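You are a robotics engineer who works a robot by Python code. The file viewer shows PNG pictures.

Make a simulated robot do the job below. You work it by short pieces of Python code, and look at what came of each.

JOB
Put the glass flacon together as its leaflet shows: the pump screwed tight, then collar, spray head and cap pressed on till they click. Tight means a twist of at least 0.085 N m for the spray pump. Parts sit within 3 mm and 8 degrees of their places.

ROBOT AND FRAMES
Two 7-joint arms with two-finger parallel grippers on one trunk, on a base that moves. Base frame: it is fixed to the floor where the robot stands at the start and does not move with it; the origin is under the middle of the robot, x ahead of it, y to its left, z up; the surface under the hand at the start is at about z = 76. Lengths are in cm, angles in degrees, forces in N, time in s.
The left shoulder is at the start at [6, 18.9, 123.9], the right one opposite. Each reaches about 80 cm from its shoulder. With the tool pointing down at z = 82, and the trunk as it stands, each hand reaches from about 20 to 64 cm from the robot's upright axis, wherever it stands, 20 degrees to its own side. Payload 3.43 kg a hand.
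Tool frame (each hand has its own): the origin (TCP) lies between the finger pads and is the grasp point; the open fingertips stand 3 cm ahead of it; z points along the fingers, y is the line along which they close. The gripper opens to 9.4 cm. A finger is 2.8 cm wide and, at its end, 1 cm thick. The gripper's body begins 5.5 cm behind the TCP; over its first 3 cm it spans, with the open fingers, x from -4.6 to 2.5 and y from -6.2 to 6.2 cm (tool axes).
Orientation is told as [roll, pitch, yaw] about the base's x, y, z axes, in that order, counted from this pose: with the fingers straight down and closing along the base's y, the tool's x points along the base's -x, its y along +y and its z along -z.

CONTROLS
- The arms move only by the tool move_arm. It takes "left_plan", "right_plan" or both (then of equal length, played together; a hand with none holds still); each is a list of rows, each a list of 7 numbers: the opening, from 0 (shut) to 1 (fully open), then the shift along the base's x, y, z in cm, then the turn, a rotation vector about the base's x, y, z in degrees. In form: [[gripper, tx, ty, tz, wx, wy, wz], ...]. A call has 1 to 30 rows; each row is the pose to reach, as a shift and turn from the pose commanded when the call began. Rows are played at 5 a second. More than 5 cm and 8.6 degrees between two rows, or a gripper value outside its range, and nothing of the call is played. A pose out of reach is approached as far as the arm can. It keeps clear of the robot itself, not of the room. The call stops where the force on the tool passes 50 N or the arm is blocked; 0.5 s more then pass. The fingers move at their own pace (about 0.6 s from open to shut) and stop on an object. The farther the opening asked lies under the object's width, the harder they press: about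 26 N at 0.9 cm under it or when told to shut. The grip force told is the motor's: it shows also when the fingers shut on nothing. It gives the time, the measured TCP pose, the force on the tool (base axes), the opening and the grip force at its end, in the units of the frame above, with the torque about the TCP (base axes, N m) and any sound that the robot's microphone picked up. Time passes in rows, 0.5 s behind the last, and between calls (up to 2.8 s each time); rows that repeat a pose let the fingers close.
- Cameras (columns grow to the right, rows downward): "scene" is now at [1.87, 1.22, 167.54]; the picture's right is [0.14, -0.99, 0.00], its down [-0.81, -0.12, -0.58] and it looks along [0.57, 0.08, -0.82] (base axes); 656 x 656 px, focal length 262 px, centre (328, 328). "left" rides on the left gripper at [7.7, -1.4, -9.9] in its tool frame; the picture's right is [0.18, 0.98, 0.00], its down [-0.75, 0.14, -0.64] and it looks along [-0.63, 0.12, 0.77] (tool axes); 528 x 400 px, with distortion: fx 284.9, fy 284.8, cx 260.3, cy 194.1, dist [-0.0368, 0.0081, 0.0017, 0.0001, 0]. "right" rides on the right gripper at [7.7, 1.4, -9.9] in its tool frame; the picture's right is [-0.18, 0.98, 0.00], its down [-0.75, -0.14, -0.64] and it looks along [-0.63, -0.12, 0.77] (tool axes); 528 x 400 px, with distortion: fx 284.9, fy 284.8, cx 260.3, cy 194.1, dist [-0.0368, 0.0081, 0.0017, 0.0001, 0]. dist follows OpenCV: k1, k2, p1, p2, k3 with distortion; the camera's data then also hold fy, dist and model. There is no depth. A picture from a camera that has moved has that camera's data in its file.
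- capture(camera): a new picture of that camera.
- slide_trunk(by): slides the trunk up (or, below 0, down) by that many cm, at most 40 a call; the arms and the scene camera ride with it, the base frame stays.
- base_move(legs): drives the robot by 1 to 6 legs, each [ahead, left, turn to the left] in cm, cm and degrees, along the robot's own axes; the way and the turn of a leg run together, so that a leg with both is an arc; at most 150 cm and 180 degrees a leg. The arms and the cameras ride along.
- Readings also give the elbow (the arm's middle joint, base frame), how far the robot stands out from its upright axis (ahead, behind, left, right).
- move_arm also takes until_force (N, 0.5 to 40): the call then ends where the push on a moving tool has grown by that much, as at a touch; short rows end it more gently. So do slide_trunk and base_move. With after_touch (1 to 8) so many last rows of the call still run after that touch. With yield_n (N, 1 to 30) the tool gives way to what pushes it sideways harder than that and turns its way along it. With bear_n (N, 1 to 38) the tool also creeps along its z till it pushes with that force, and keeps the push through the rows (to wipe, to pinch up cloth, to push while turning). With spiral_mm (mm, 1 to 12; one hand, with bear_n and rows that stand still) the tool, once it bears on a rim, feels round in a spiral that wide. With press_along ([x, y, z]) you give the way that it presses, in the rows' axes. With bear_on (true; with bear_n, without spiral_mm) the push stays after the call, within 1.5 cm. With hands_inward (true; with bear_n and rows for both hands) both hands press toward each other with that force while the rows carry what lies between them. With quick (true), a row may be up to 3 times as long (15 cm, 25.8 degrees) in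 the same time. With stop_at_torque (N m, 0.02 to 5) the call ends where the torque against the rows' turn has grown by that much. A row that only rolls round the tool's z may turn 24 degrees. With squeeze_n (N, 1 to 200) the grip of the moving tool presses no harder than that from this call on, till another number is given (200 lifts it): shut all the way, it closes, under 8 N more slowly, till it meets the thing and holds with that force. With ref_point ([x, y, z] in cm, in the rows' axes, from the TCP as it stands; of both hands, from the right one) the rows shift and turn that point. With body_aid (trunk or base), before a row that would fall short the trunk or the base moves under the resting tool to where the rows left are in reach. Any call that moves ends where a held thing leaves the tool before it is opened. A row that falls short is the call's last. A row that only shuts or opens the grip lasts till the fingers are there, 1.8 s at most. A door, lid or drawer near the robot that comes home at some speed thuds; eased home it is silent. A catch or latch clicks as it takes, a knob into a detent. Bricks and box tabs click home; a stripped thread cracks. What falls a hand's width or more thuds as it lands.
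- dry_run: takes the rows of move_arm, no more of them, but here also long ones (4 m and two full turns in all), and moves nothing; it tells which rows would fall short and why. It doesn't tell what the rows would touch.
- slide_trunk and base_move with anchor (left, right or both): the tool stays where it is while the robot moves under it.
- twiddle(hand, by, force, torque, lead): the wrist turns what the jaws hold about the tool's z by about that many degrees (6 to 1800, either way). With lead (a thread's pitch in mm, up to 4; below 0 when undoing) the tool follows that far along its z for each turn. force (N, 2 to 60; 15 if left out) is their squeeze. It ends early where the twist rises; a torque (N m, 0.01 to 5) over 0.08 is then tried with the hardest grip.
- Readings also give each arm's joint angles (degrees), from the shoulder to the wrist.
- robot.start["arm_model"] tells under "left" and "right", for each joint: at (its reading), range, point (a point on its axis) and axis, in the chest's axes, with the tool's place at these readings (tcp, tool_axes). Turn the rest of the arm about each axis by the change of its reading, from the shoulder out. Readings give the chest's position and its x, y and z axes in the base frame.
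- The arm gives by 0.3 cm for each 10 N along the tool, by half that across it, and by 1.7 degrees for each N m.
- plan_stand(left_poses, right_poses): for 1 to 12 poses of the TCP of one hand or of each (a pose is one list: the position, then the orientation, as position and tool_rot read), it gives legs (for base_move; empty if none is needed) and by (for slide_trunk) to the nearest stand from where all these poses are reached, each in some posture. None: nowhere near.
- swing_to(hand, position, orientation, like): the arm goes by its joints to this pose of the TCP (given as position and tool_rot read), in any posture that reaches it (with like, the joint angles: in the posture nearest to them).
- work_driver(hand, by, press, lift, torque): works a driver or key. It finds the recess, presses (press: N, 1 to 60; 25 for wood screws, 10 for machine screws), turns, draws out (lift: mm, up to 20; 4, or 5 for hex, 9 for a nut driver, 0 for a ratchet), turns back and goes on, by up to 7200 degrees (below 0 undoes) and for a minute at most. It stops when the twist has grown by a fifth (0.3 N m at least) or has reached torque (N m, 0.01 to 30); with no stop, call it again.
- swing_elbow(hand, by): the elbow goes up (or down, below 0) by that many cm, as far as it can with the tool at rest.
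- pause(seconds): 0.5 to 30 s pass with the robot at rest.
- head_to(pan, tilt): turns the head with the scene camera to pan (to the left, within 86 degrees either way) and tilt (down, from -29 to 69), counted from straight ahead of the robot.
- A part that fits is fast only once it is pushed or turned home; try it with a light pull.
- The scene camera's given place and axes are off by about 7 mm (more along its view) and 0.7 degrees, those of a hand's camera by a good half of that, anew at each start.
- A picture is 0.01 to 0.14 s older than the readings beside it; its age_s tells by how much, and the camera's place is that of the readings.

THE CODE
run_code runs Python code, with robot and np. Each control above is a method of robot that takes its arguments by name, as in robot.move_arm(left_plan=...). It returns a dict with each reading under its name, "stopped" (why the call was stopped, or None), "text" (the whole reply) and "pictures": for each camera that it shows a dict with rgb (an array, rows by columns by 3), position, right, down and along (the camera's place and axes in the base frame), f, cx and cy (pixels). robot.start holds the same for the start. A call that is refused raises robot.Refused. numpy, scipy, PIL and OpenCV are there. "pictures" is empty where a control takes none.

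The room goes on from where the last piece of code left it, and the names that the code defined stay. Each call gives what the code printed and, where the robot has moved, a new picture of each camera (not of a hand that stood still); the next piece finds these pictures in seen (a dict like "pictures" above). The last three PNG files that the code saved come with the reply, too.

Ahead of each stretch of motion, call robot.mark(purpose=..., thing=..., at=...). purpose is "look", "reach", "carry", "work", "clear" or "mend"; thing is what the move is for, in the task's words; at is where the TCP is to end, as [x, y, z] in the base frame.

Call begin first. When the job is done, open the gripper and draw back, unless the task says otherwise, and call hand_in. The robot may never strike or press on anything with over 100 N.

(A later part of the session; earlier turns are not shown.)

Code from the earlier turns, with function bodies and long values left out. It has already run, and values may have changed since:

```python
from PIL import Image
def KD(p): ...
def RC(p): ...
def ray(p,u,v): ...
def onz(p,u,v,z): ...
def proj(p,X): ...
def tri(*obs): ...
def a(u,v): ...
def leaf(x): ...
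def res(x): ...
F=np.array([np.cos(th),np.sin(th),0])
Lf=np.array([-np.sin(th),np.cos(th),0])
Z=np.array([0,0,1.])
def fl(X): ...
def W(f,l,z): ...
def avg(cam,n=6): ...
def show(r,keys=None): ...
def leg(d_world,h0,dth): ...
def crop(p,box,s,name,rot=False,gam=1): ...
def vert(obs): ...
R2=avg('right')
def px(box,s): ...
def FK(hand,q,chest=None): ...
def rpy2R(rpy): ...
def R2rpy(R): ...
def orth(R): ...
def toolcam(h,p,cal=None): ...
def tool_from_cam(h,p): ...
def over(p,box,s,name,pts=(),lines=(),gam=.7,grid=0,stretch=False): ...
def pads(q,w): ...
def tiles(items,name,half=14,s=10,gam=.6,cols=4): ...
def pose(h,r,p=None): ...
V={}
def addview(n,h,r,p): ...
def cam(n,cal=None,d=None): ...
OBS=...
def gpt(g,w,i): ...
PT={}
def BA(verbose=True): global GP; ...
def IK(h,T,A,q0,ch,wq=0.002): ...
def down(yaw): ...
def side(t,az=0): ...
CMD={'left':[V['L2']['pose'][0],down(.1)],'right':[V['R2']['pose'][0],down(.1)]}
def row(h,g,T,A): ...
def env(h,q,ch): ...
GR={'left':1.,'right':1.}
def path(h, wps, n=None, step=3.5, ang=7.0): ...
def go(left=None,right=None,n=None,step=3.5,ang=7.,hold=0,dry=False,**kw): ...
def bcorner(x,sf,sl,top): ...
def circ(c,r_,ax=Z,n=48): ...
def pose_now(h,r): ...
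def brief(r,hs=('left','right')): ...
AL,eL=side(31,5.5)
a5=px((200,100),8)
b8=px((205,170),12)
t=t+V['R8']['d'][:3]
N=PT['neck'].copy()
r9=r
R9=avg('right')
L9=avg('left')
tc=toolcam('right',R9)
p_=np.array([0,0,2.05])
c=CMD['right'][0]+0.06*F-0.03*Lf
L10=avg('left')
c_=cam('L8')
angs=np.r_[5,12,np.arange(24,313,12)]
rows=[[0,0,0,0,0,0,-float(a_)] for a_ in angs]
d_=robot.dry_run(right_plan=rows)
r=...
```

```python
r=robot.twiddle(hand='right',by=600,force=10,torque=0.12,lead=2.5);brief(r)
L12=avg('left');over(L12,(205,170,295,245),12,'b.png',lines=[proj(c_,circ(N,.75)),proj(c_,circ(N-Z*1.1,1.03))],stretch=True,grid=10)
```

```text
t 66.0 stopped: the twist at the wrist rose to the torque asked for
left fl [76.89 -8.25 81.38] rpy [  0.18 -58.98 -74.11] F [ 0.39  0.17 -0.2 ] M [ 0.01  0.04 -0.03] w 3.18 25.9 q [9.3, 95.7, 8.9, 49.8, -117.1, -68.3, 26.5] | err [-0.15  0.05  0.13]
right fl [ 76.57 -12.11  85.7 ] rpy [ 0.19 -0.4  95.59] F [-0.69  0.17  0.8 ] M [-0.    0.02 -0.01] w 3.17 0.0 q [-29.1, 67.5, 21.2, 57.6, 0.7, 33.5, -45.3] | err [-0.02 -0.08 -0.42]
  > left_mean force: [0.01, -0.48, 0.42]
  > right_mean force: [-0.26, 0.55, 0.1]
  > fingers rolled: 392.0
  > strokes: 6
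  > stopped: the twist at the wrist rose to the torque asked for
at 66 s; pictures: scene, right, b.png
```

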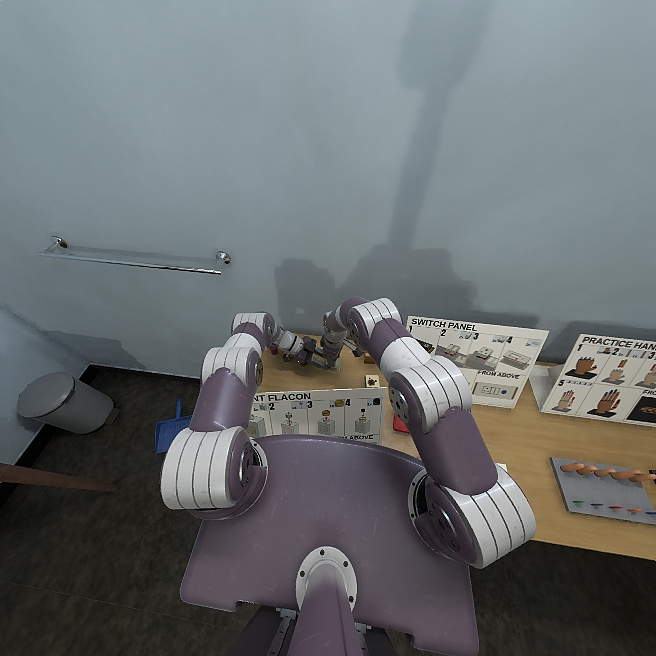

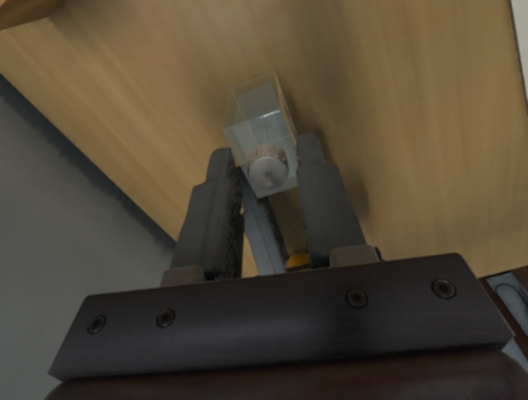

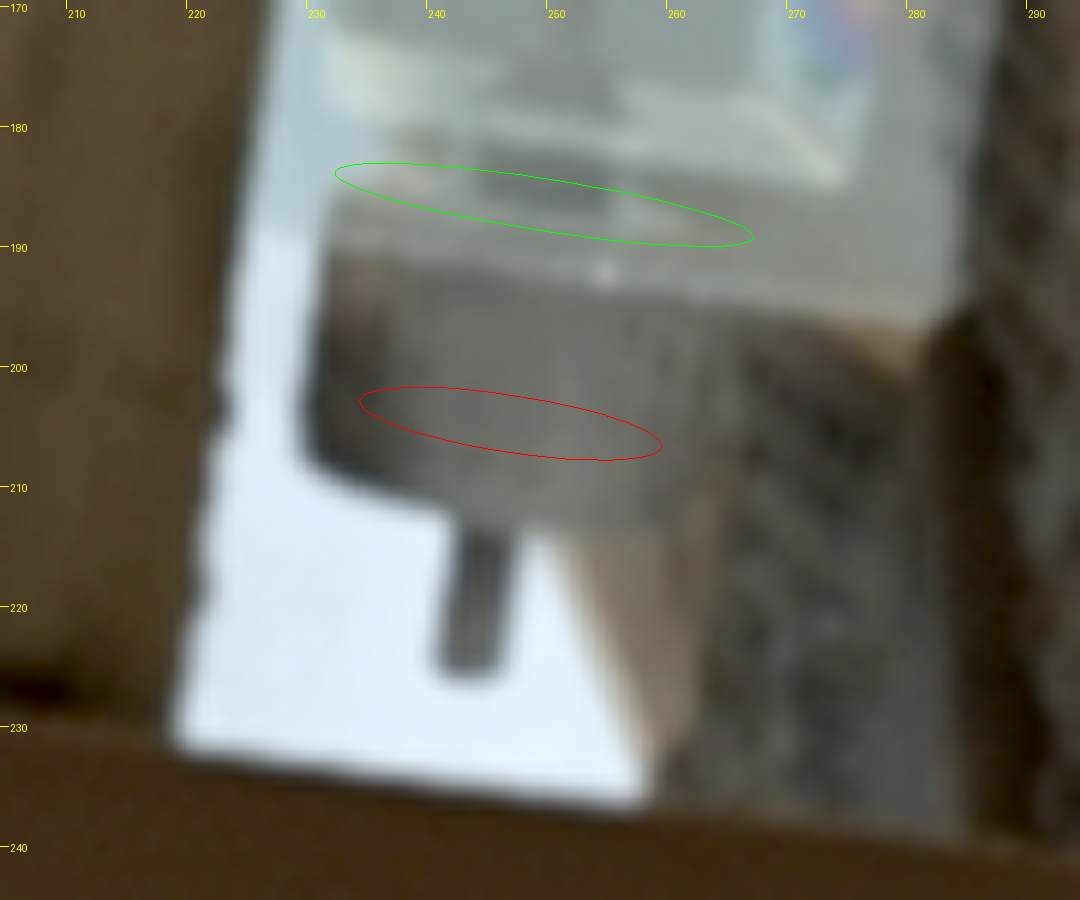

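```python
r12=r;R12=avg('right');addview('R12','right',r12,R12)
r=robot.move_arm(right_plan=[[.2,0,0,0,0,0,0],[0,0,0,0,0,0,0]]+[[0,0,0,0,0,0,-float(a_)] for a_ in np.arange(.5,4.1,.5)],stop_at_torque=0.15,squeeze_n=200);brief(r)
print([k for k in r if 'mean' in k])
```

```text
t 69.1 stopped: stopped in row 8 (right hand): the torque grew by the amount asked; the commanded pose is now the measured one
left fl [76.92 -8.25 81.36] rpy [ -0.05 -58.97 -74.23] F [-0.61 -0.73  0.3 ] M [0.02 0.   0.01] w 3.18 25.7 q [9.2, 95.9, 8.7, 49.6, -117.3, -68.5, 26.7] | err [-0.12  0.04  0.12]
right fl [ 76.5  -12.14  85.73] rpy [-0.13 -0.39 93.46] F [ 0.15  0.37 -0.5 ] M [ 0.03 -0.   -0.04] w 1.93 25.3 q [-29.2, 67.2, 21.4, 58.0, 0.4, 32.9, -42.8] | err [-0.09 -0.11 -0.4 ]
  > right joints allow a turn about the tool's z of: [210.0, -130.0]
  > stopped in row 8 (right hand): the torque grew by the amount asked; the commanded pose is now the measured one
[]
at 69 s; pictures: scene, right
```

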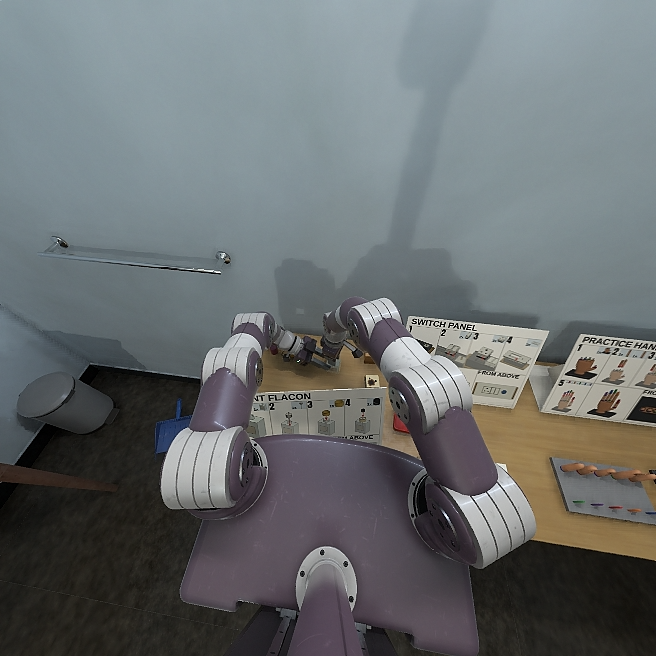

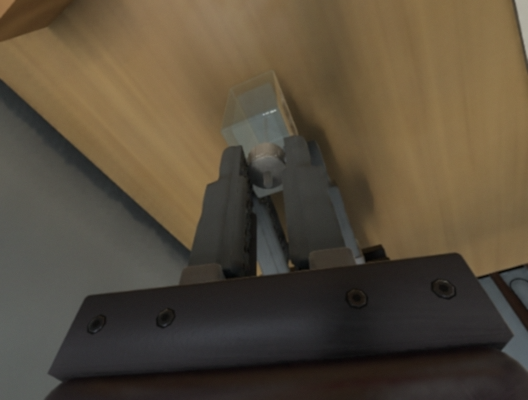

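```python
r13=r
t,A=pose_now('right',r);CMD['right']=[t,A];GR['right']=0.
print('ferrule top',fl(tri((cam('L8'),*b8(488,485)),(cam('R12'),267.2,172.5))[0]))
def fakecam(h,T,A):
    q=toolcam(h,R2);R=RC(q)@A.T;q['position']=T+A@q['position'];q['right'],q['down'],q['along']=R;return q
for yaw in (20,35,50): print(yaw,proj(fakecam('right',W(69,-24,100),down(yaw)),W(76.55,-12.09,84)))
for Ta,Tb in ((W(68,-3,95),W(68,7,96)),(W(67,-3,95),W(70,6,96)),(W(67,-3,97),W(68,6,98)),(W(69,-2,93),W(69,6,94))):
    q1,e1=IK('left',Ta,AL,[15,60,15,85,-118,-65,20],r);q2,e2=IK('left',Tb,down(0),[8,40,10,100,0,30,-8],r)
    E=[env('left',q1+(q2-q1)*s,r) for s in np.linspace(0,1,21)]
    print(q1,q2,e1,e2,'max',np.max([x[2] for x in E],0),'min',np.min([x[1] for x in E],0),'wrist',fl(FK('left',q1,r)[2][5]),'elbow',E[0][3],E[-1][3])
```

```text
ferrule top [ 76.5  -12.22  83.69]
20 [[359.55 169.4 ]]
35 [[330.72 186.83]]
50 [[300.49 197.65]]
[  19.51   61.05   15.88   94.05 -119.54  -63.12    9.1 ] [  8.62  42.09  11.36 114.91  -0.09  11.59  -8.65] 0.0003598824668867718 0.0006335986875026858 max [ 85.26  16.25 106.  ] min [58.   -6.82 89.74] wrist [ 69.69  14.49 105.56] elbow [ 62.49  11.92 131.73] [ 59.28   5.67 142.3 ]
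[  20.03   60.51   16.04   96.31 -119.19  -62.26    7.21] [  6.57  43.44  11.11 110.56  -0.07  14.83  -6.61] 0.00044642373334685876 0.0005032281343775326 max [ 85.36  15.79 106.  ] min [60.   -6.82 89.3 ] wrist [ 68.69  14.49 105.56] elbow [ 62.33  12.15 131.97] [ 59.8    4.81 141.76]
[  20.03   56.99   15.98   98.69 -119.74  -62.85    8.39] [  6.96  38.5   11.19 116.23  -0.08  14.02  -7.  ] 0.0004548055844159094 0.0006056945454151646 max [ 84.68  15.65 108.  ] min [58.   -6.82 91.55] wrist [ 68.69  14.49 107.56] elbow [ 61.81  11.96 133.82] [ 58.16   4.79 143.9 ]
[  20.4    65.38   15.66   88.24 -121.1   -64.11   10.64] [  6.76  46.16  11.4  111.66  -0.1   10.71  -6.78] 0.00021942554968656588 0.0006144394160078552 max [ 86.53  15.51 104.  ] min [59.   -5.82 87.97] wrist [ 70.69  15.49 103.56] elbow [ 62.81  12.54 129.5 ] [ 60.63   5.   140.43]
at 69 s; pictures: none, as the robot has not moved
```

```python
robot.mark(purpose='clear',thing='spray pump and glass flacon',at=list(map(float,W(69,-25,100))))
r=robot.move_arm(left_plan=[[.36,0,0,0,0,0,0],[.48,0,0,0,0,0,0]],right_plan=[[.26,0,0,0,0,0,0],[.38,0,0,0,0,0,0]]);GR.update(left=.48,right=.38)
print(r['left_gripper_width'],r['right_gripper_width'])
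r14=r;L14=avg('left');R14=avg('right');addview('L14','left',r14,L14);addview('R14','right',r14,R14)
tR,AR=CMD['right'];tL=CMD['left'][0]
args=dict(left=[(tL+eL*2.6+Z*2.6,AL,.48),(W(69,-2,94),AL,.48)],right=[(tR+Z*4.5,AR,.45),(W(69,-25,100),down(48),.7)],step=2.5)
go(dry=True,**args)
r=go(**args)
```

```text
4.45 3.57
every row is in reach
t 73.2 stopped: None
left fl [68.83 -1.97 94.23] rpy [  0.03 -58.97 -74.35] F [-0.43  0.28 -0.4 ] M [-0.02  0.01 -0.04] w 4.45 0.0 q [20.4, 59.9, 22.2, 85.7, -122.2, -64.9, 11.9] | err [-0.17  0.03  0.23]
right fl [ 68.98 -25.05 100.01] rpy [-0.31 -0.11 69.8 ] F [0.17 0.15 0.  ] M [-0.03  0.01  0.01] w 6.66 0.1 q [-17.4, 24.7, 33.4, 97.5, -0.5, 24.1, -30.2] | err [-0.02 -0.05  0.01]
  > left joints allow a turn about the tool's z of: [190.0, -160.0]
  > right joints allow a turn about the tool's z of: [200.0, -140.0]
at 73 s; pictures: scene, right, left
```

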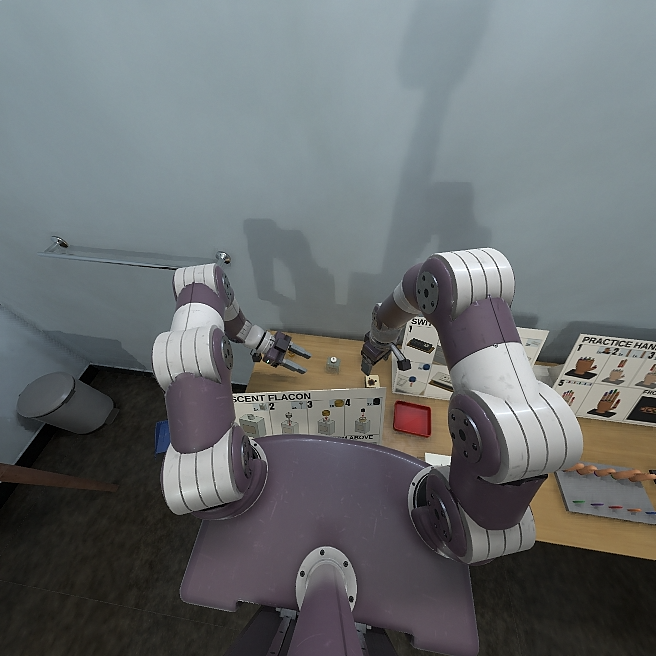

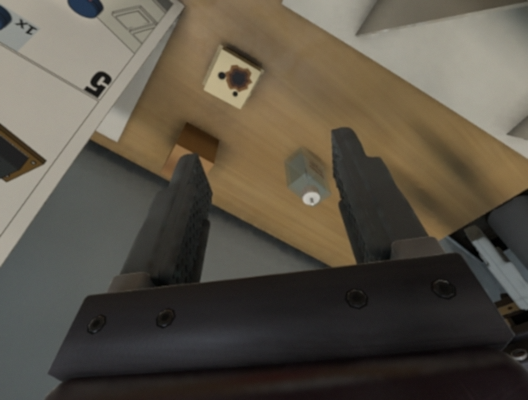

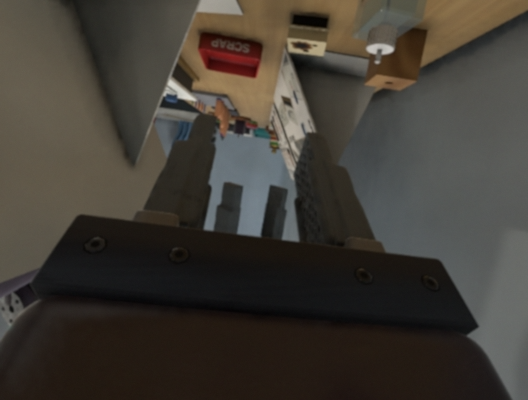

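```python
r15=r;L15=avg('left');R15=avg('right');addview('L15','left',r15,L15);addview('R15','right',r15,R15)
Tb=W(71,5.5,94.5);q1=np.array(r['left_joint angles']);q2,e2=IK('left',Tb,down(0),[8,42,20,100,0,30,-8],r)
E=[env('left',q1+(q2-q1)*s,r) for s in np.linspace(0,1,21)];mx=np.max([x[2] for x in E],0);print(q2,mx,np.min([x[1] for x in E],0))
assert mx[0]<89
robot.mark(purpose='reach',thing='collar',at=list(map(float,W(80.68,4.92,79.5))))
r=robot.swing_to(hand='left',position=list(map(float,Tb)),orientation=list(map(float,R2rpy(down(0)))),like=list(map(float,q2)))
CMD['left']=[Tb.copy(),down(0)];brief(r,['left'])
r16=r;L16=avg('left');addview('L16','left',r16,L16)
if not r['stopped']:
    r=go(left=[(W(79.5,5,88),down(0),.44),(W(80.68,4.92,83.5),down(0),.42)],step=2.5)
    r17=r;L17=avg('left');addview('L17','left',r17,L17)
    c_=cam('L17')
    over(L17,(200,70,420,190),5,'a.png',lines=[proj(c_,circ(PT['coltop'],1.3)),proj(c_,circ(PT['coltop']-Z*1.4,1.3)),proj(c_,circ(PT['captop'],1.55))],grid=10)
```

```text
[  5.64  41.85  20.36 101.59  -0.06  16.15  -5.7 ] [ 87.79  15.67 104.5 ] [61.   -5.87 88.65]
t 75.7 stopped: None
left fl [70.97  5.52 94.52] rpy [ 0.2  -0.01 21.57] F [-0.61 -0.19  0.5 ] M [-0.01  0.03  0.03] w 4.45 0.1 q [5.5, 41.0, 21.5, 101.2, -0.6, 16.2, -5.2] | err [-0.03  0.02  0.02]
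t 77.8 stopped: None
left fl [80.54  4.99 83.34] rpy [ 0.21  0.07 21.54] F [0. 0. 1.] M [-0.   -0.03  0.05] w 3.86 0.1 q [3.7, 72.2, 13.4, 67.5, -0.4, 26.8, -3.6] | err [-0.14  0.07 -0.16]
  > left joints allow a turn about the tool's z of: [160.0, -170.0]
at 78 s; pictures: scene, left, a.png
```

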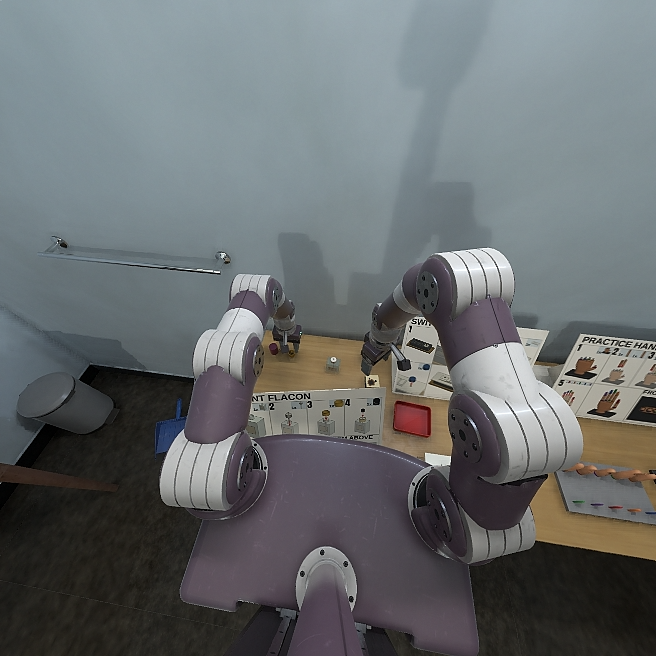

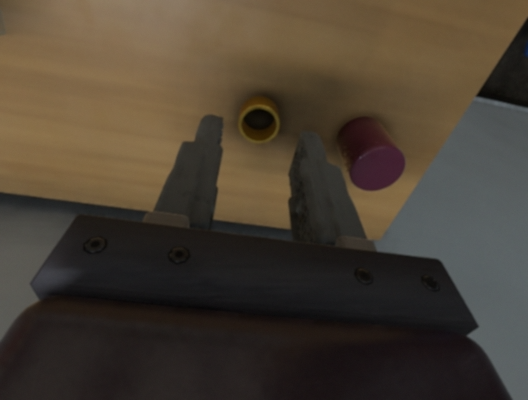

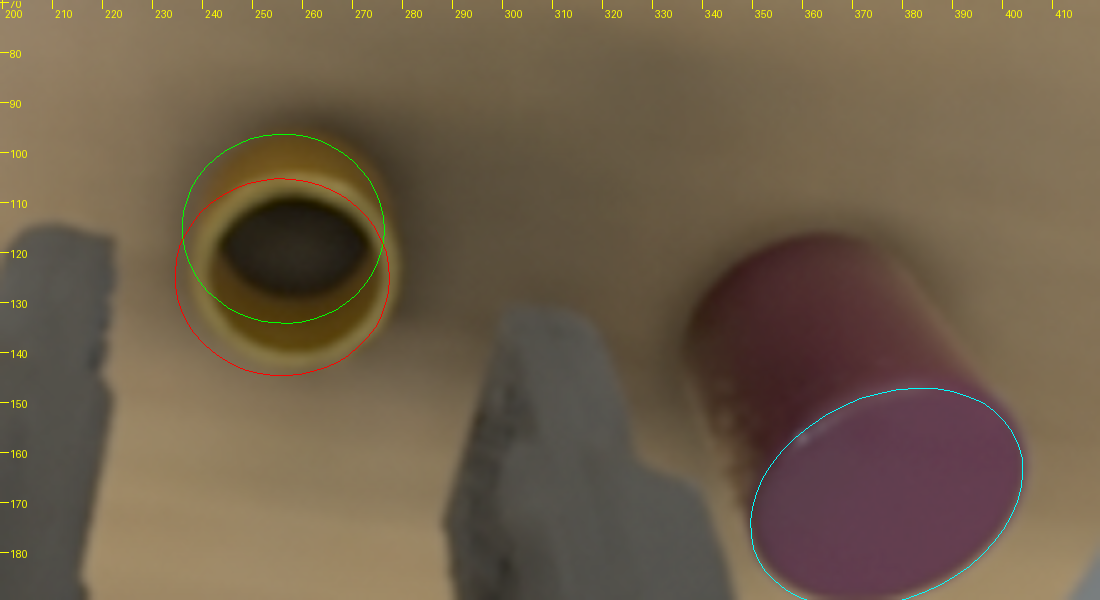

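```python
from scipy.ndimage import map_coordinates,gaussian_filter
from scipy.optimize import minimize
def samp(p,uv):
    return np.stack([map_coordinates(p['rgb'][...,k].astype(float),[uv[:,1],uv[:,0]],order=1) for k in range(3)],1)
def fitcirc(q,c,r_,rng=.25,freeR=True,mask=None,dr=None):
    c=np.array(c,float);dr=dr or np.linalg.norm(c-q['position'])/285*1.0
    ch=[q['rgb'][...,k].astype(float) for k in range(3)]
    def sm(uv): return np.stack([map_coordinates(x,[uv[:,1],uv[:,0]],order=1) for x in ch],1)
    def sc(x):
        cc=c+[x[0],x[1],0];rr=r_+(x[2] if freeR else 0)
        g=np.linalg.norm(sm(proj(q,circ(cc,rr+dr,n=72)))-sm(proj(q,circ(cc,rr-dr,n=72))),axis=1)
        if mask is not None: g=g[mask(circ([0,0,0],1,n=72))]
        return -np.mean(np.sqrt(g))
    best=min(([dx,dy,0] for dx in np.linspace(-rng,rng,11) for dy in np.linspace(-rng,rng,11)),key=sc)
    s=minimize(sc,best,method='Nelder-Mead',options=dict(initial_simplex=np.array(best)+np.r_[np.zeros((1,3)),.03*np.eye(3)],xatol=1e-3))
    return c+[s.x[0],s.x[1],0],r_+(s.x[2] if freeR else 0)
def ctiles(items,name,half=30,s=6,cols=3):
    ims=[]
    for q,cs in items:
        u0,v0=np.round(proj(q,cs[0][0])[0]).astype(int);p=dict(q);p['rgb']=np.pad(q['rgb'],((half,half),(half,half),(0,0)),mode='edge')
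        over(p,(u0,v0,u0+2*half,v0+2*half),s,'/tmp/t.bmp',lines=[proj(q,circ(c,r_))+half for c,r_ in cs],gam=.9,stretch=True);ims.append(np.array(Image.open('/tmp/t.bmp')))
    while len(ims)%cols: ims.append(ims[0]*0)
    Image.fromarray(np.vstack([np.hstack(ims[i:i+cols]) for i in range(0,len(ims),cols)])).save(name)
items=[];PT['fertop']=W(76.53,-12.12,83.65);OBS['fertop']={}
for n,v,r_ in (('coltop','L17',1.03),('coltop','L16',1.03),('captop','L17',1.55),('captop','L16',1.55),('fertop','L16',.98),('fertop','L15',.98),('fertop','R15',.98),('fertop','R14',.98)):
    q=cam(v);c,rr=fitcirc(q,PT[n],r_,rng=.3);print(n,v,fl(c),rr);items.append((q,[(c,rr)]));OBS[n][v]=tuple(proj(q,c)[0])
ctiles(items,'a.png',half=32,s=6)
```

```text
coltop L17 [80.59  5.06 77.63] 1.0411831112361563
coltop L16 [80.65  5.03 77.63] 1.0045052886776296
captop L17 [80.93 12.09 80.01] 1.5724921822091686
captop L16 [81.01 12.04 80.01] 1.5219238547307838
fertop L16 [ 76.54 -11.86  83.65] 1.0134518425039318
fertop L15 [ 76.49 -12.29  83.65] 1.036523250709307
fertop R15 [ 76.54 -12.14  83.65] 1.0304669606387324
fertop R14 [ 76.57 -12.14  83.65] 1.0248938332165534
at 78 s; pictures: a.png
```

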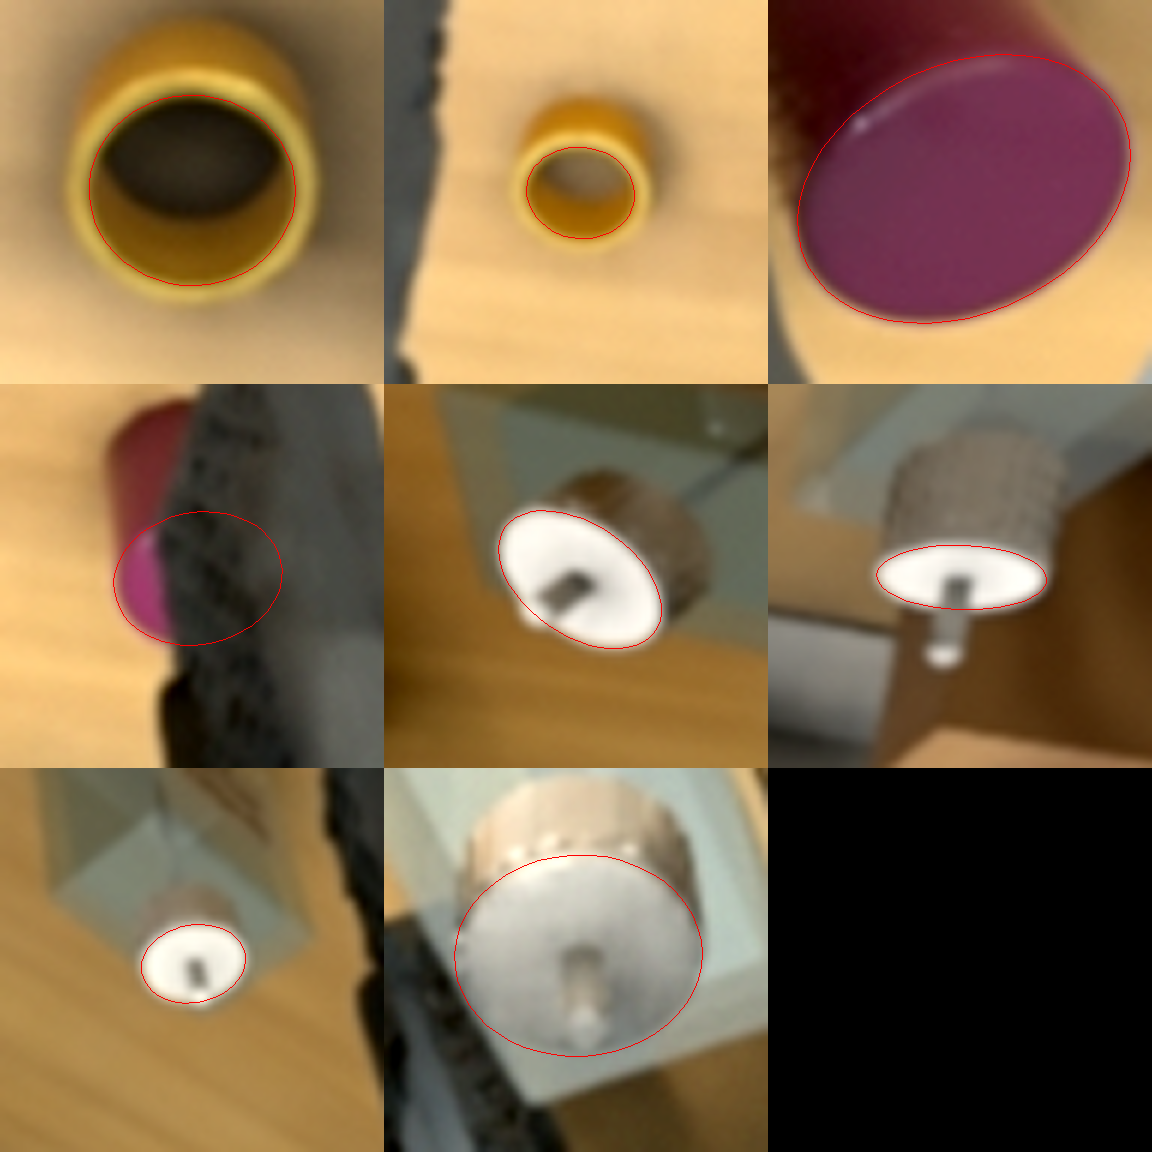

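```python
del OBS['captop']['L16']
for k in ('L3','L5','R6','L6','R9','R12','L14'): V.pop(k,None)
OBS['pumptop']['R5']=a5(559,567);OBS['woodFLt']['R5']=a5(856,38)
def darkc(p,uv,h=4):
    for it in range(3):
        u0,v0=np.round(uv).astype(int);a_=p['rgb'][v0-h:v0+h+1,u0-h:u0+h+1].astype(float).sum(2);w=np.clip((a_.min()+np.percentile(a_,80))/2-a_,0,None)
        yy,xx=np.mgrid[-h:h+1,-h:h+1];uv=np.array([u0+(w*xx).sum()/w.sum(),v0+(w*yy).sum()/w.sum()])
    return tuple(uv)
it=[]
for v in ('R8','R15'):
    uv=darkc(V[v]['p'],proj(cam(v),PT['sockhole'])[0]);OBS['sockhole'][v]=uv;it.append((V[v]['p'],uv))
BA()
t,A=V['L17']['pose'];t=t+V['L17']['d'][:3];CMD['left'][0]=t.copy();print(A.T@(PT['coltop']-t))
Cg=PT['coltop'].copy();Cg[2]=79.6
r=go(left=[(Cg,down(0),.36)],step=1.2,until_force=5)
r18=r;L18=avg('left');addview('L18','left',r18,L18)
q=cam('L18');c,rr=fitcirc(q,PT['coltop'],1.04,rng=.3);t,A=V['L18']['pose'];print('in tool',A.T@(c-t),rr)
ctiles([(q,[(c,rr),(c,1.27),(c-Z*1.4,1.27)])],'a.png',half=50,s=9,cols=1)
```

```text
R [ 0.5  -0.24  0.3  -0.37 -0.08 -0.29] [0.05 0.02 0.06 0.11 0.08 0.07]
L [-0.08  0.08 -0.42 -0.21 -0.14  0.08] [0.05 0.03 0.06 0.12 0.1  0.07]
g [ 1.34  0.14  2.97  0.01  2.46 -6.41  2.14  3.91] cost 25.772219995467687 85
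R2 [-0.02  0.03 -0.01  0.01  0.02  0.  ]
L2 [-0.02 -0.02  0.03 -0.02 -0.   -0.  ]
R4 [ 0.   -0.05 -0.04 -0.   -0.01 -0.01]
L4 [ 0.08  0.03 -0.01  0.    0.01  0.02]
R5 [-0.13  0.03  0.01  0.    0.01  0.  ]
R7 [ 0.01  0.02  0.01  0.   -0.    0.  ]
R8 [-0.02  0.    0.    0.    0.   -0.  ]
L8 [ 0.01  0.   -0.01 -0.    0.    0.  ]
R14 [-0.02  0.    0.    0.    0.    0.  ]
L15 [ 0.04  0.06 -0.04  0.01  0.    0.01]
R15 [ 0.01 -0.01  0.   -0.   -0.01  0.01]
L16 [-0.02 -0.05  0.03 -0.02 -0.   -0.  ]
L17 [ 0.04 -0.03  0.03 -0.   -0.01  0.  ]
pumptop [ 83.07 -25.82  83.2 ]
woodFLb [ 80.62 -23.57  76.1 ]
woodFRb [ 80.85 -28.29  76.26]
woodFLt [ 80.53 -23.55  81.85]
sockBL [ 74.34 -24.34  79.05]
sockhole [ 73.14 -25.81  79.02]
captop [81.01 12.19 79.94]
coltop [80.67  5.02 77.54]
woodFRt [ 80.91 -28.35  81.63]
woodBLt [ 85.31 -23.3   81.85]
woodBLb [ 85.3  -23.35  76.09]
neck [ 76.56 -12.08  83.36]
tip [ 76.75 -12.06  84.15]
fertop [ 76.58 -12.08  83.59]
[('right', 9.4, 0, array([0.93, 0.06])), ('left', 9.4, 1, array([-0.44,  0.99]))]
[-0.11  0.05  5.83]
t 79.7 stopped: None
left fl [80.66  4.88 79.75] rpy [ 0.09  0.18 21.54] F [-0.2  -0.24 -0.2 ] M [ 0.01 -0.04  0.  ] w 3.25 0.0 q [3.6, 79.3, 12.4, 61.4, -0.3, 27.0, -3.6] | err [-0.01 -0.13  0.15]
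  > left joints allow a turn about the tool's z of: [160.0, -170.0]
in tool [0.04 0.15 2.21] 1.055303623091007
at 80 s; pictures: scene, left, a.png
```

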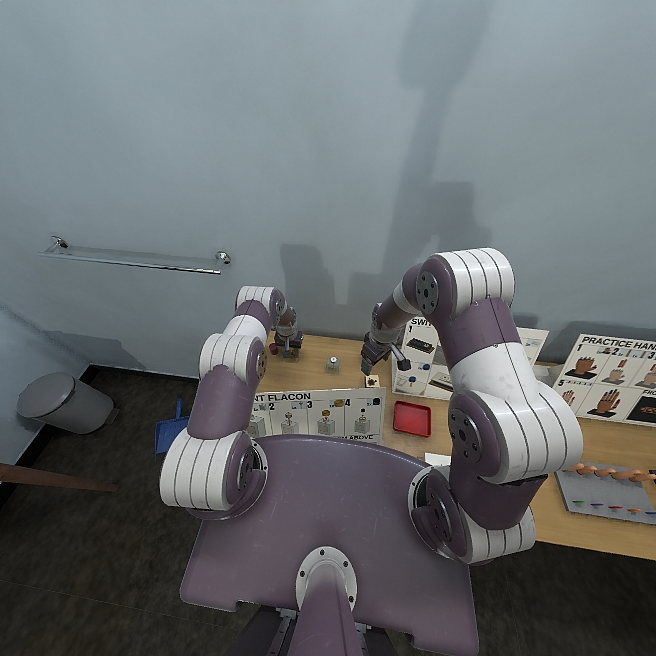

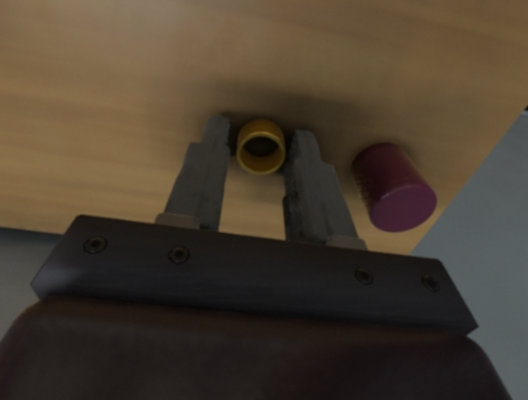

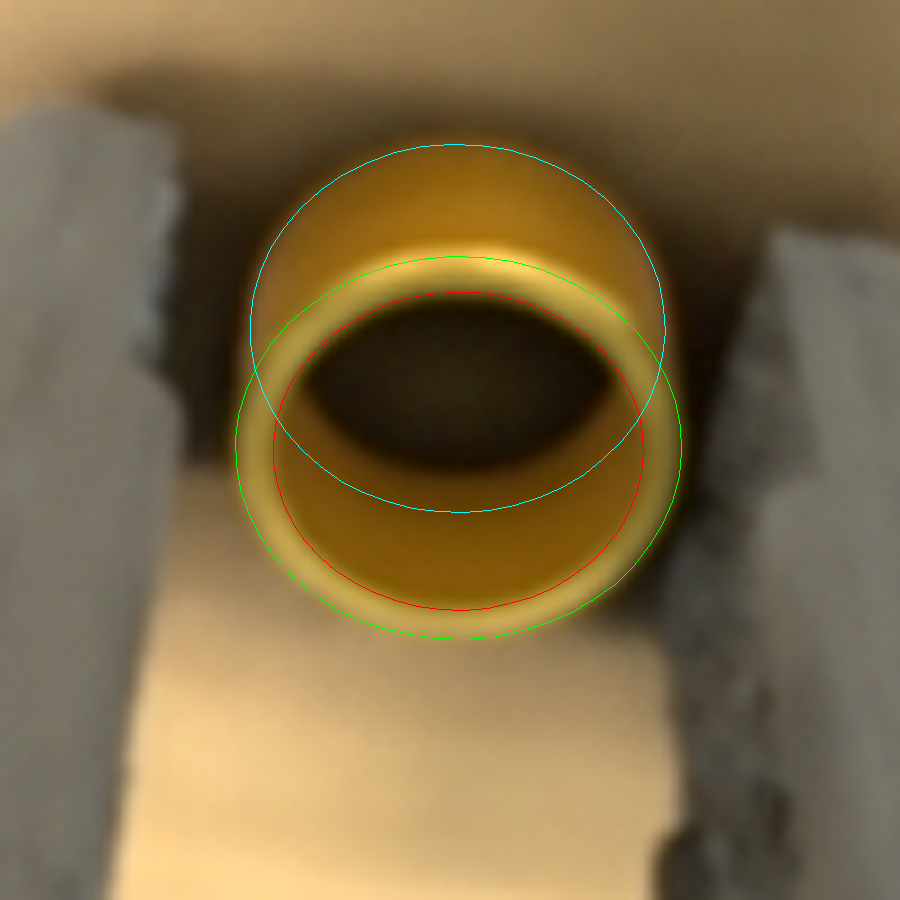

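```python
OBS['coltop']['L18']=tuple(proj(q,c)[0]);cc,rr=fitcirc(q,PT['captop'],1.57,rng=.3);OBS['captop']['L18']=tuple(proj(q,cc)[0]);print(fl(cc),rr)
d=-0.04*F+0.15*Lf-0.12*Z
r=robot.move_arm(left_plan=[[g,*map(float,d),0,0,0] for g in (.33,.29,.25,.12,0,0)]);GR['left']=0.
CMD['left'][0]=W(80.67,5.02,79.6);brief(r,['left'])
r19=r;L19=avg('left')
assert 2.2<r['left_gripper_width']<2.9
robot.mark(purpose='carry',thing='collar',at=list(map(float,W(76.58,-12.08,85.8))))
r=go(left=[(W(80.6,4.8,83),down(0),0),(W(79.3,-.5,88.5),down(0),0),(W(77.2,-9.5,89.6),down(0),0),(W(76.58,-12.08,88.9),down(0),0)],step=2.6)
r20=r;L20=avg('left');R20=avg('right');addview('L20','left',r20,L20)
q=cam('L20');t,A=V['L20']['pose'];ct=t+A@[0,0,2.08]
c,rr=fitcirc(q,ct,1.05,rng=.2);print('collar in tool',A.T@(c-t),rr)
ctiles([(q,[(c-Z*1.43,1.05),(c,rr),(PT['fertop'],1.02),(PT['fertop']-Z*1.35,1.02)])],'a.png',half=55,s=9,cols=1)
q2=cam('R15');q2['rgb']=R20['rgb']
ctiles([(q2,[(c-Z*1.43,1.29),(c,rr),(PT['fertop'],1.02)])],'b.png',half=40,s=12,cols=1)
```

```text
[80.97 12.16 79.94] 1.589923196637017
t 81.6 stopped: None
left fl [80.6   5.05 79.61] rpy [ 0.11  0.04 21.56] F [0.26 0.11 1.  ] M [-0.03 -0.01 -0.01] w 2.39 25.6 q [3.9, 79.4, 12.5, 61.4, -0.2, 26.7, -4.0] | err [-0.07  0.03  0.01]
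  > left_mean force: [0.03, -0.07, 0.11]
  > right_mean force: [0.3, 0.23, -0.13]
  > left joints allow a turn about the tool's z of: [160.0, -170.0]
t 84.4 stopped: None
left fl [ 76.72 -12.3   88.82] rpy [ 0.14  0.07 21.49] F [ 0.04 -0.45  0.4 ] M [-0.02 -0.01  0.01] w 2.39 25.5 q [-18.4, 59.6, 17.0, 77.6, -0.3, 25.9, 18.3] | err [ 0.14 -0.22 -0.08]
  > left joints allow a turn about the tool's z of: [190.0, -150.0]
collar in tool [-0.14  0.02  2.08] 1.1282832379748968
at 84 s; pictures: scene, left, a.png, b.png
```

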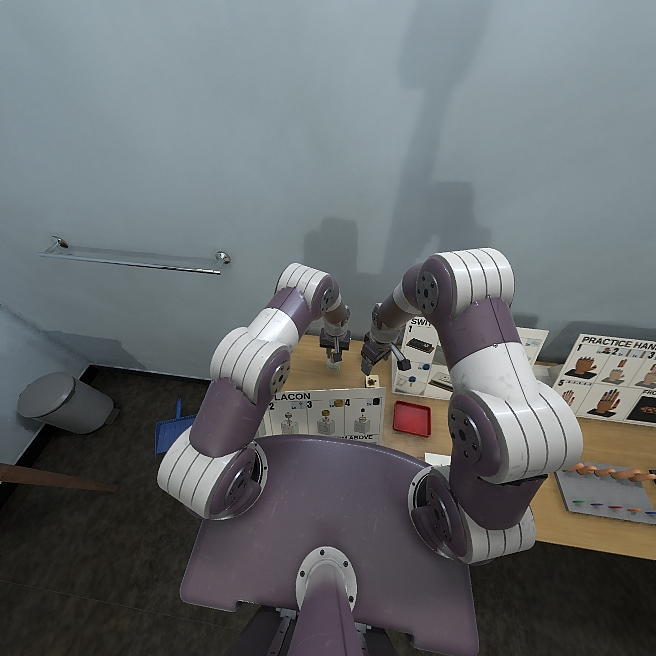

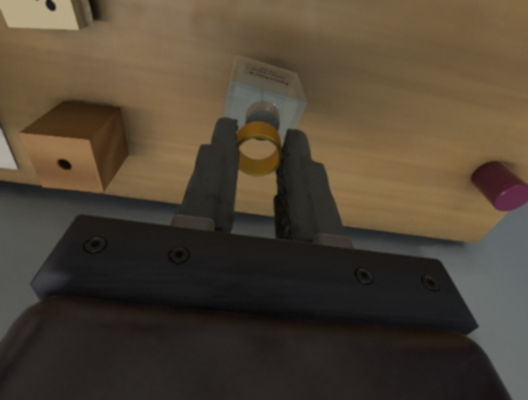

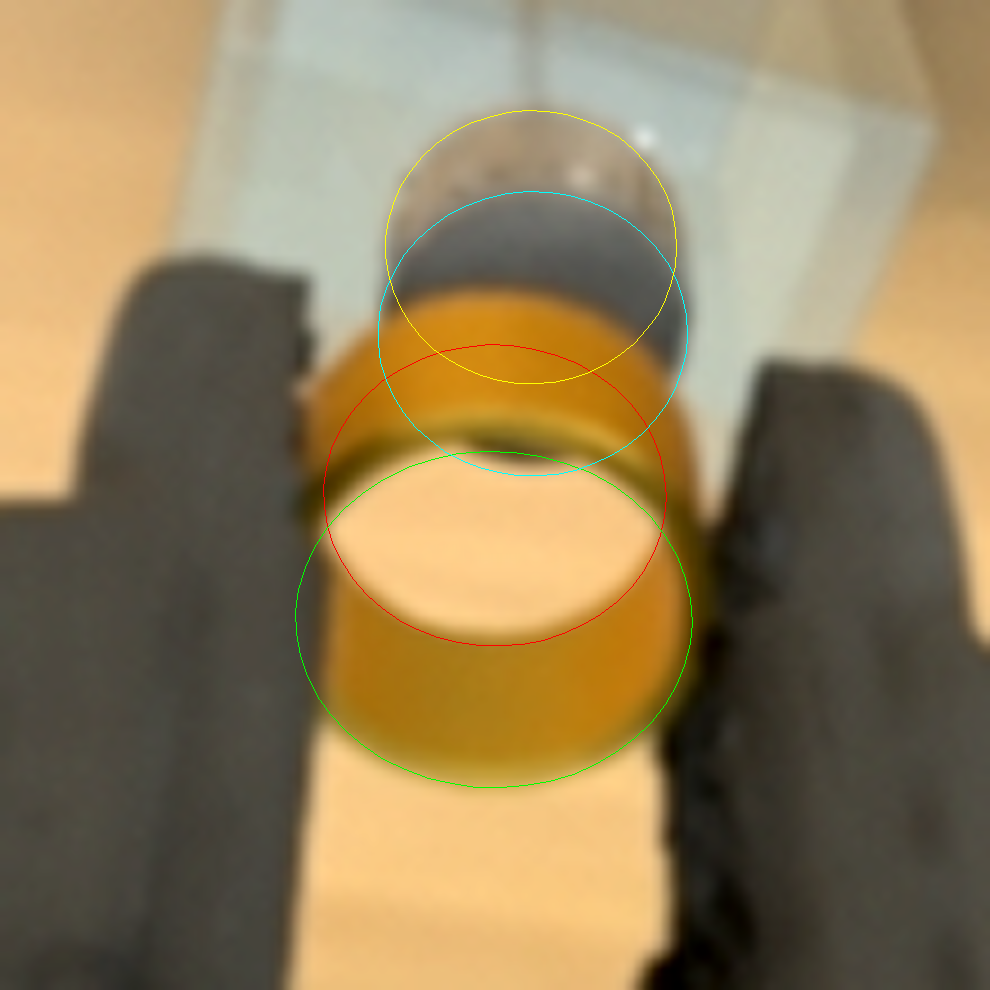

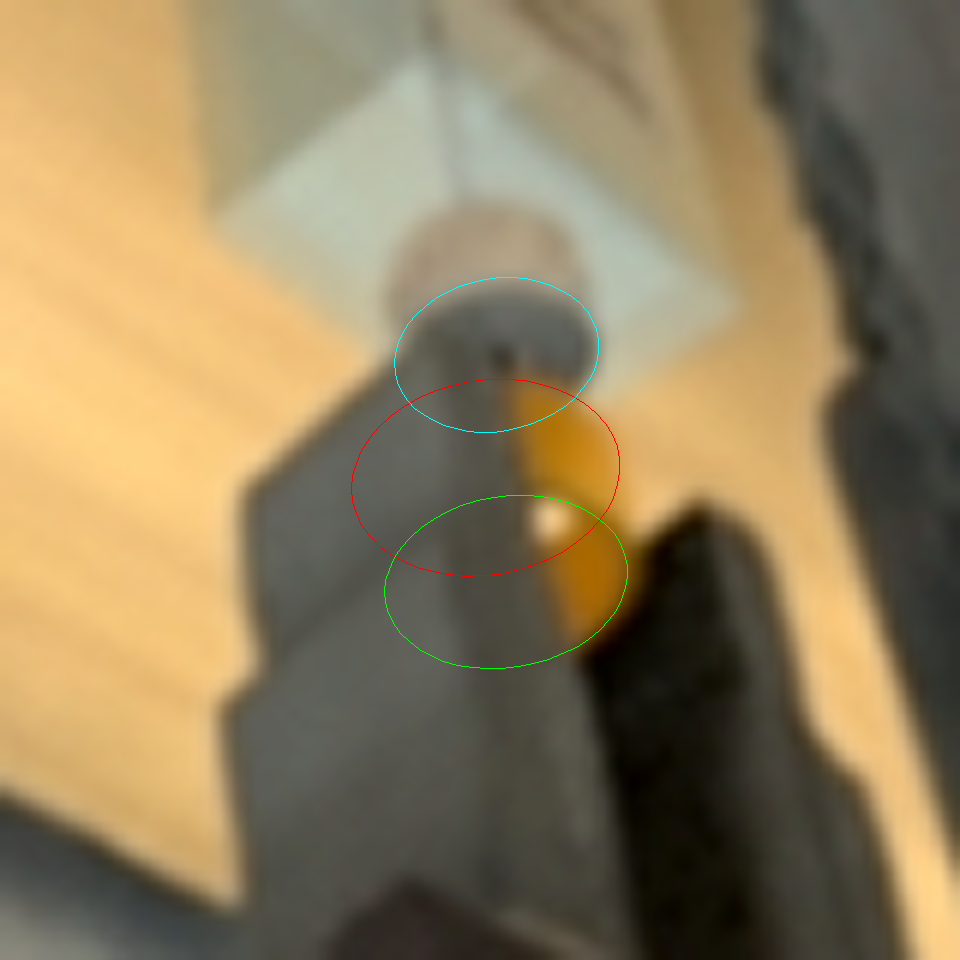

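```python
CMD['left'][0]=W(76.72,-12.30,88.85)
r=go(left=[(W(76.54,-12.08,88.2),down(0),0),(W(76.54,-12.08,87.4),down(0),0)],n=4,until_force=3)
r21=r;L21=avg('left');R21=avg('right');addview('L21','left',r21,L21)
tc=toolcam('left',L21);c=np.array([-.04,.02,2.08]);zf=87.4-83.6
ctiles([(tc,[(c+Z*1.43,1.05),(c+Z*1.43,1.29),(np.array([-.04,.02,zf]),1.02),(np.array([-.04,.02,zf+1.35]),1.02),(np.array([-.04,.02,zf-.85]),.17)])],'a.png',half=45,s=11,cols=1)
q2['rgb']=R21['rgb']
ctiles([(q2,[(PT['fertop']+Z*.3,1.29),(PT['fertop']+Z*1.73,1.29),(PT['fertop']-Z*1.35,1.02)])],'b.png',half=30,s=14,cols=1)
```

```text
t 85.7 stopped: None
left fl [ 76.48 -11.9   87.38] rpy [ 0.15  0.09 21.5 ] F [ 0.46  0.35 -0.3 ] M [-0.02 -0.01 -0.01] w 2.39 25.8 q [-18.0, 61.3, 17.6, 76.8, -0.3, 24.4, 17.9] | err [-0.06  0.18 -0.02]
  > left joints allow a turn about the tool's z of: [190.0, -150.0]
at 86 s; pictures: scene, left, a.png, b.png
```

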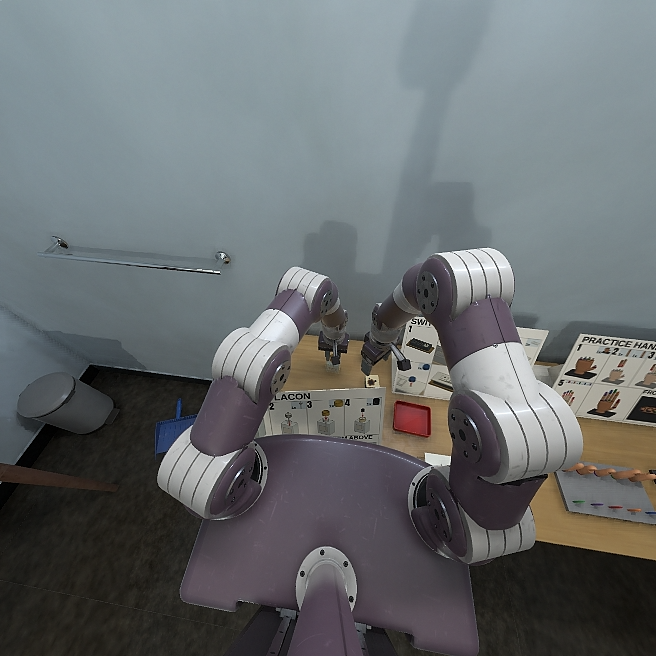

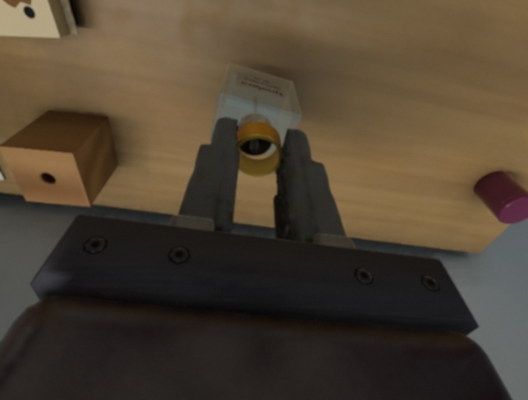

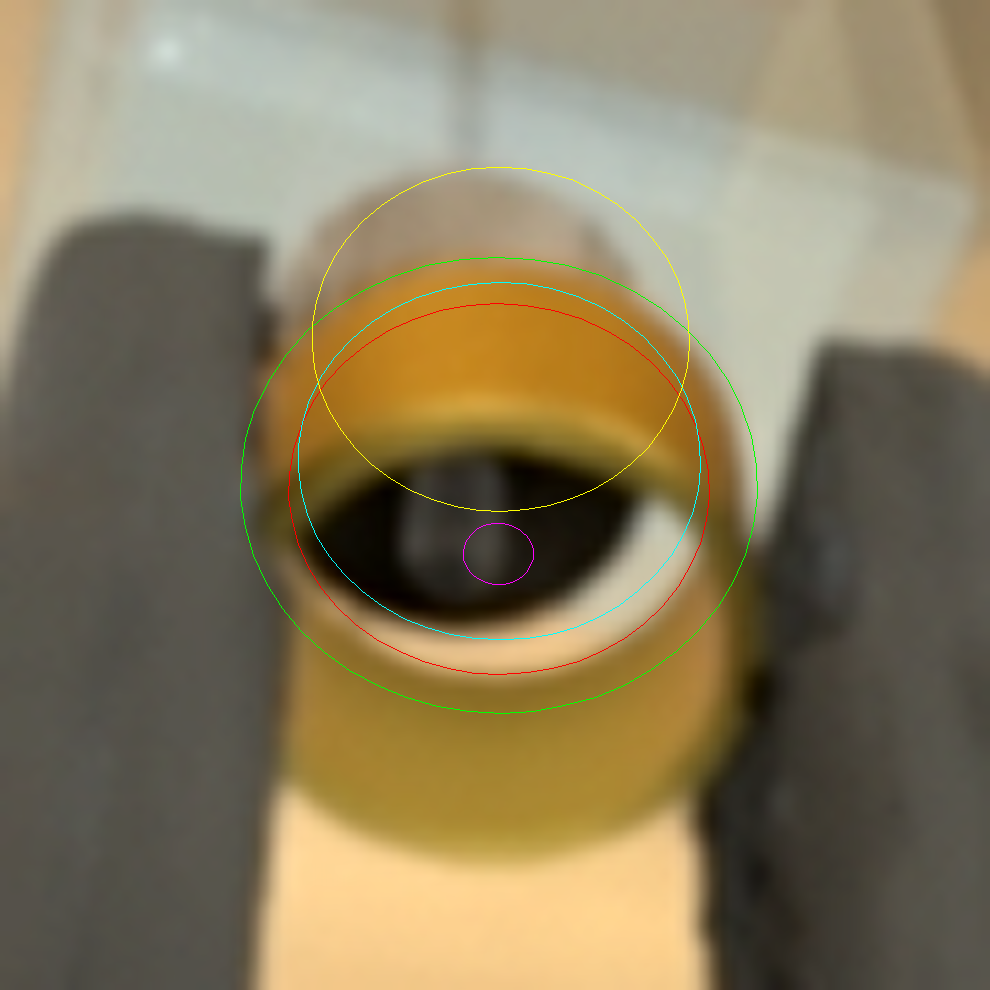

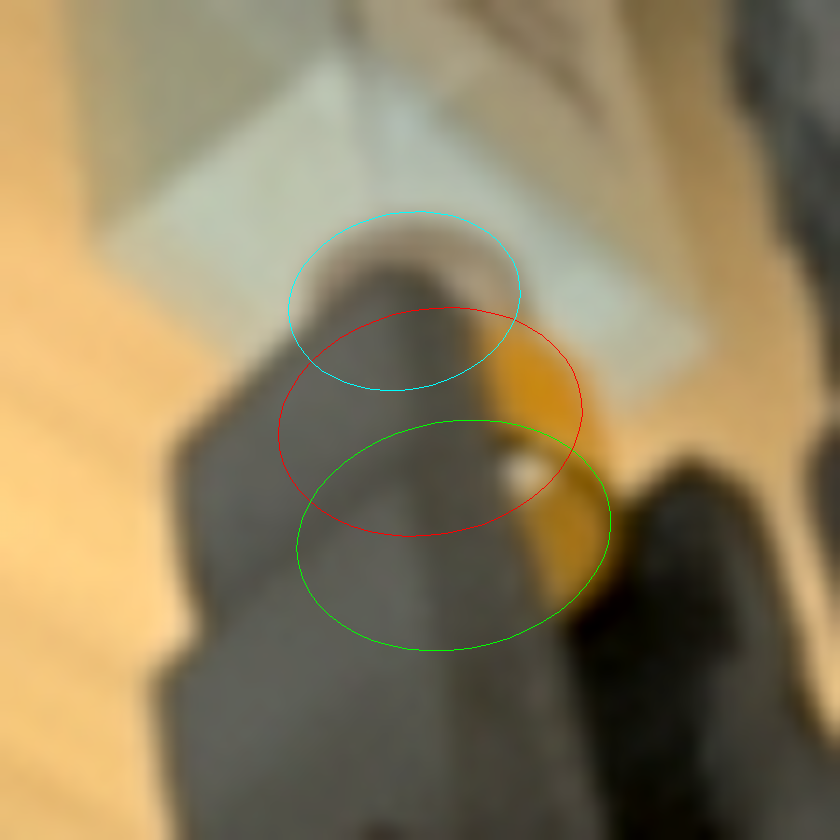

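```python
d=-0.02*F-0.19*Lf
rows=[[0,*map(float,d-Z*z),0,0,0] for z in (0.0,0.03,.08,.16,.26,.38,.5,.65,.8,.95,1.1,1.25,1.4,1.55,1.7)]
r=robot.move_arm(left_plan=rows,until_force=2.5);CMD['left'][0]=W(76.54,-12.08,87.4);brief(r,['left'])
r22=r;L22=avg('left');R22=avg('right');t,A=pose('left',r,L22)
tc=toolcam('left',L22);c=np.array([-.04,.02,2.08]);zf=t[2]-83.6
ctiles([(tc,[(c+Z*1.43,1.05),(c+Z*1.43,1.29),(np.array([-.04,.02,zf]),1.02),(np.array([-.04,.02,zf+1.35]),1.02),(np.array([-.04,.02,zf-.85]),.17)])],'a.png',half=45,s=11,cols=1)
```

```text
t 89.5 stopped: stopped in row 15 (left hand): the force on the tool changed by as much as was asked; the commanded pose now lies on the row's line, as far along as the tool got
left fl [ 76.47 -12.04  85.91] rpy [ 0.09  0.05 21.53] F [-0.24  0.74 -2.2 ] M [-0.01 -0.01  0.  ] w 2.39 25.2 q [-18.2, 63.8, 17.6, 74.8, -0.3, 23.7, 18.2] | err [-0.07  0.04 -1.49]
  > left joints allow a turn about the tool's z of: [190.0, -150.0]
  > heard: snap
  > stopped in row 15 (left hand): the force on the tool changed by as much as was asked; the commanded pose now lies on the row's line, as far along as the tool got
at 89 s; pictures: scene, left, a.png
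```

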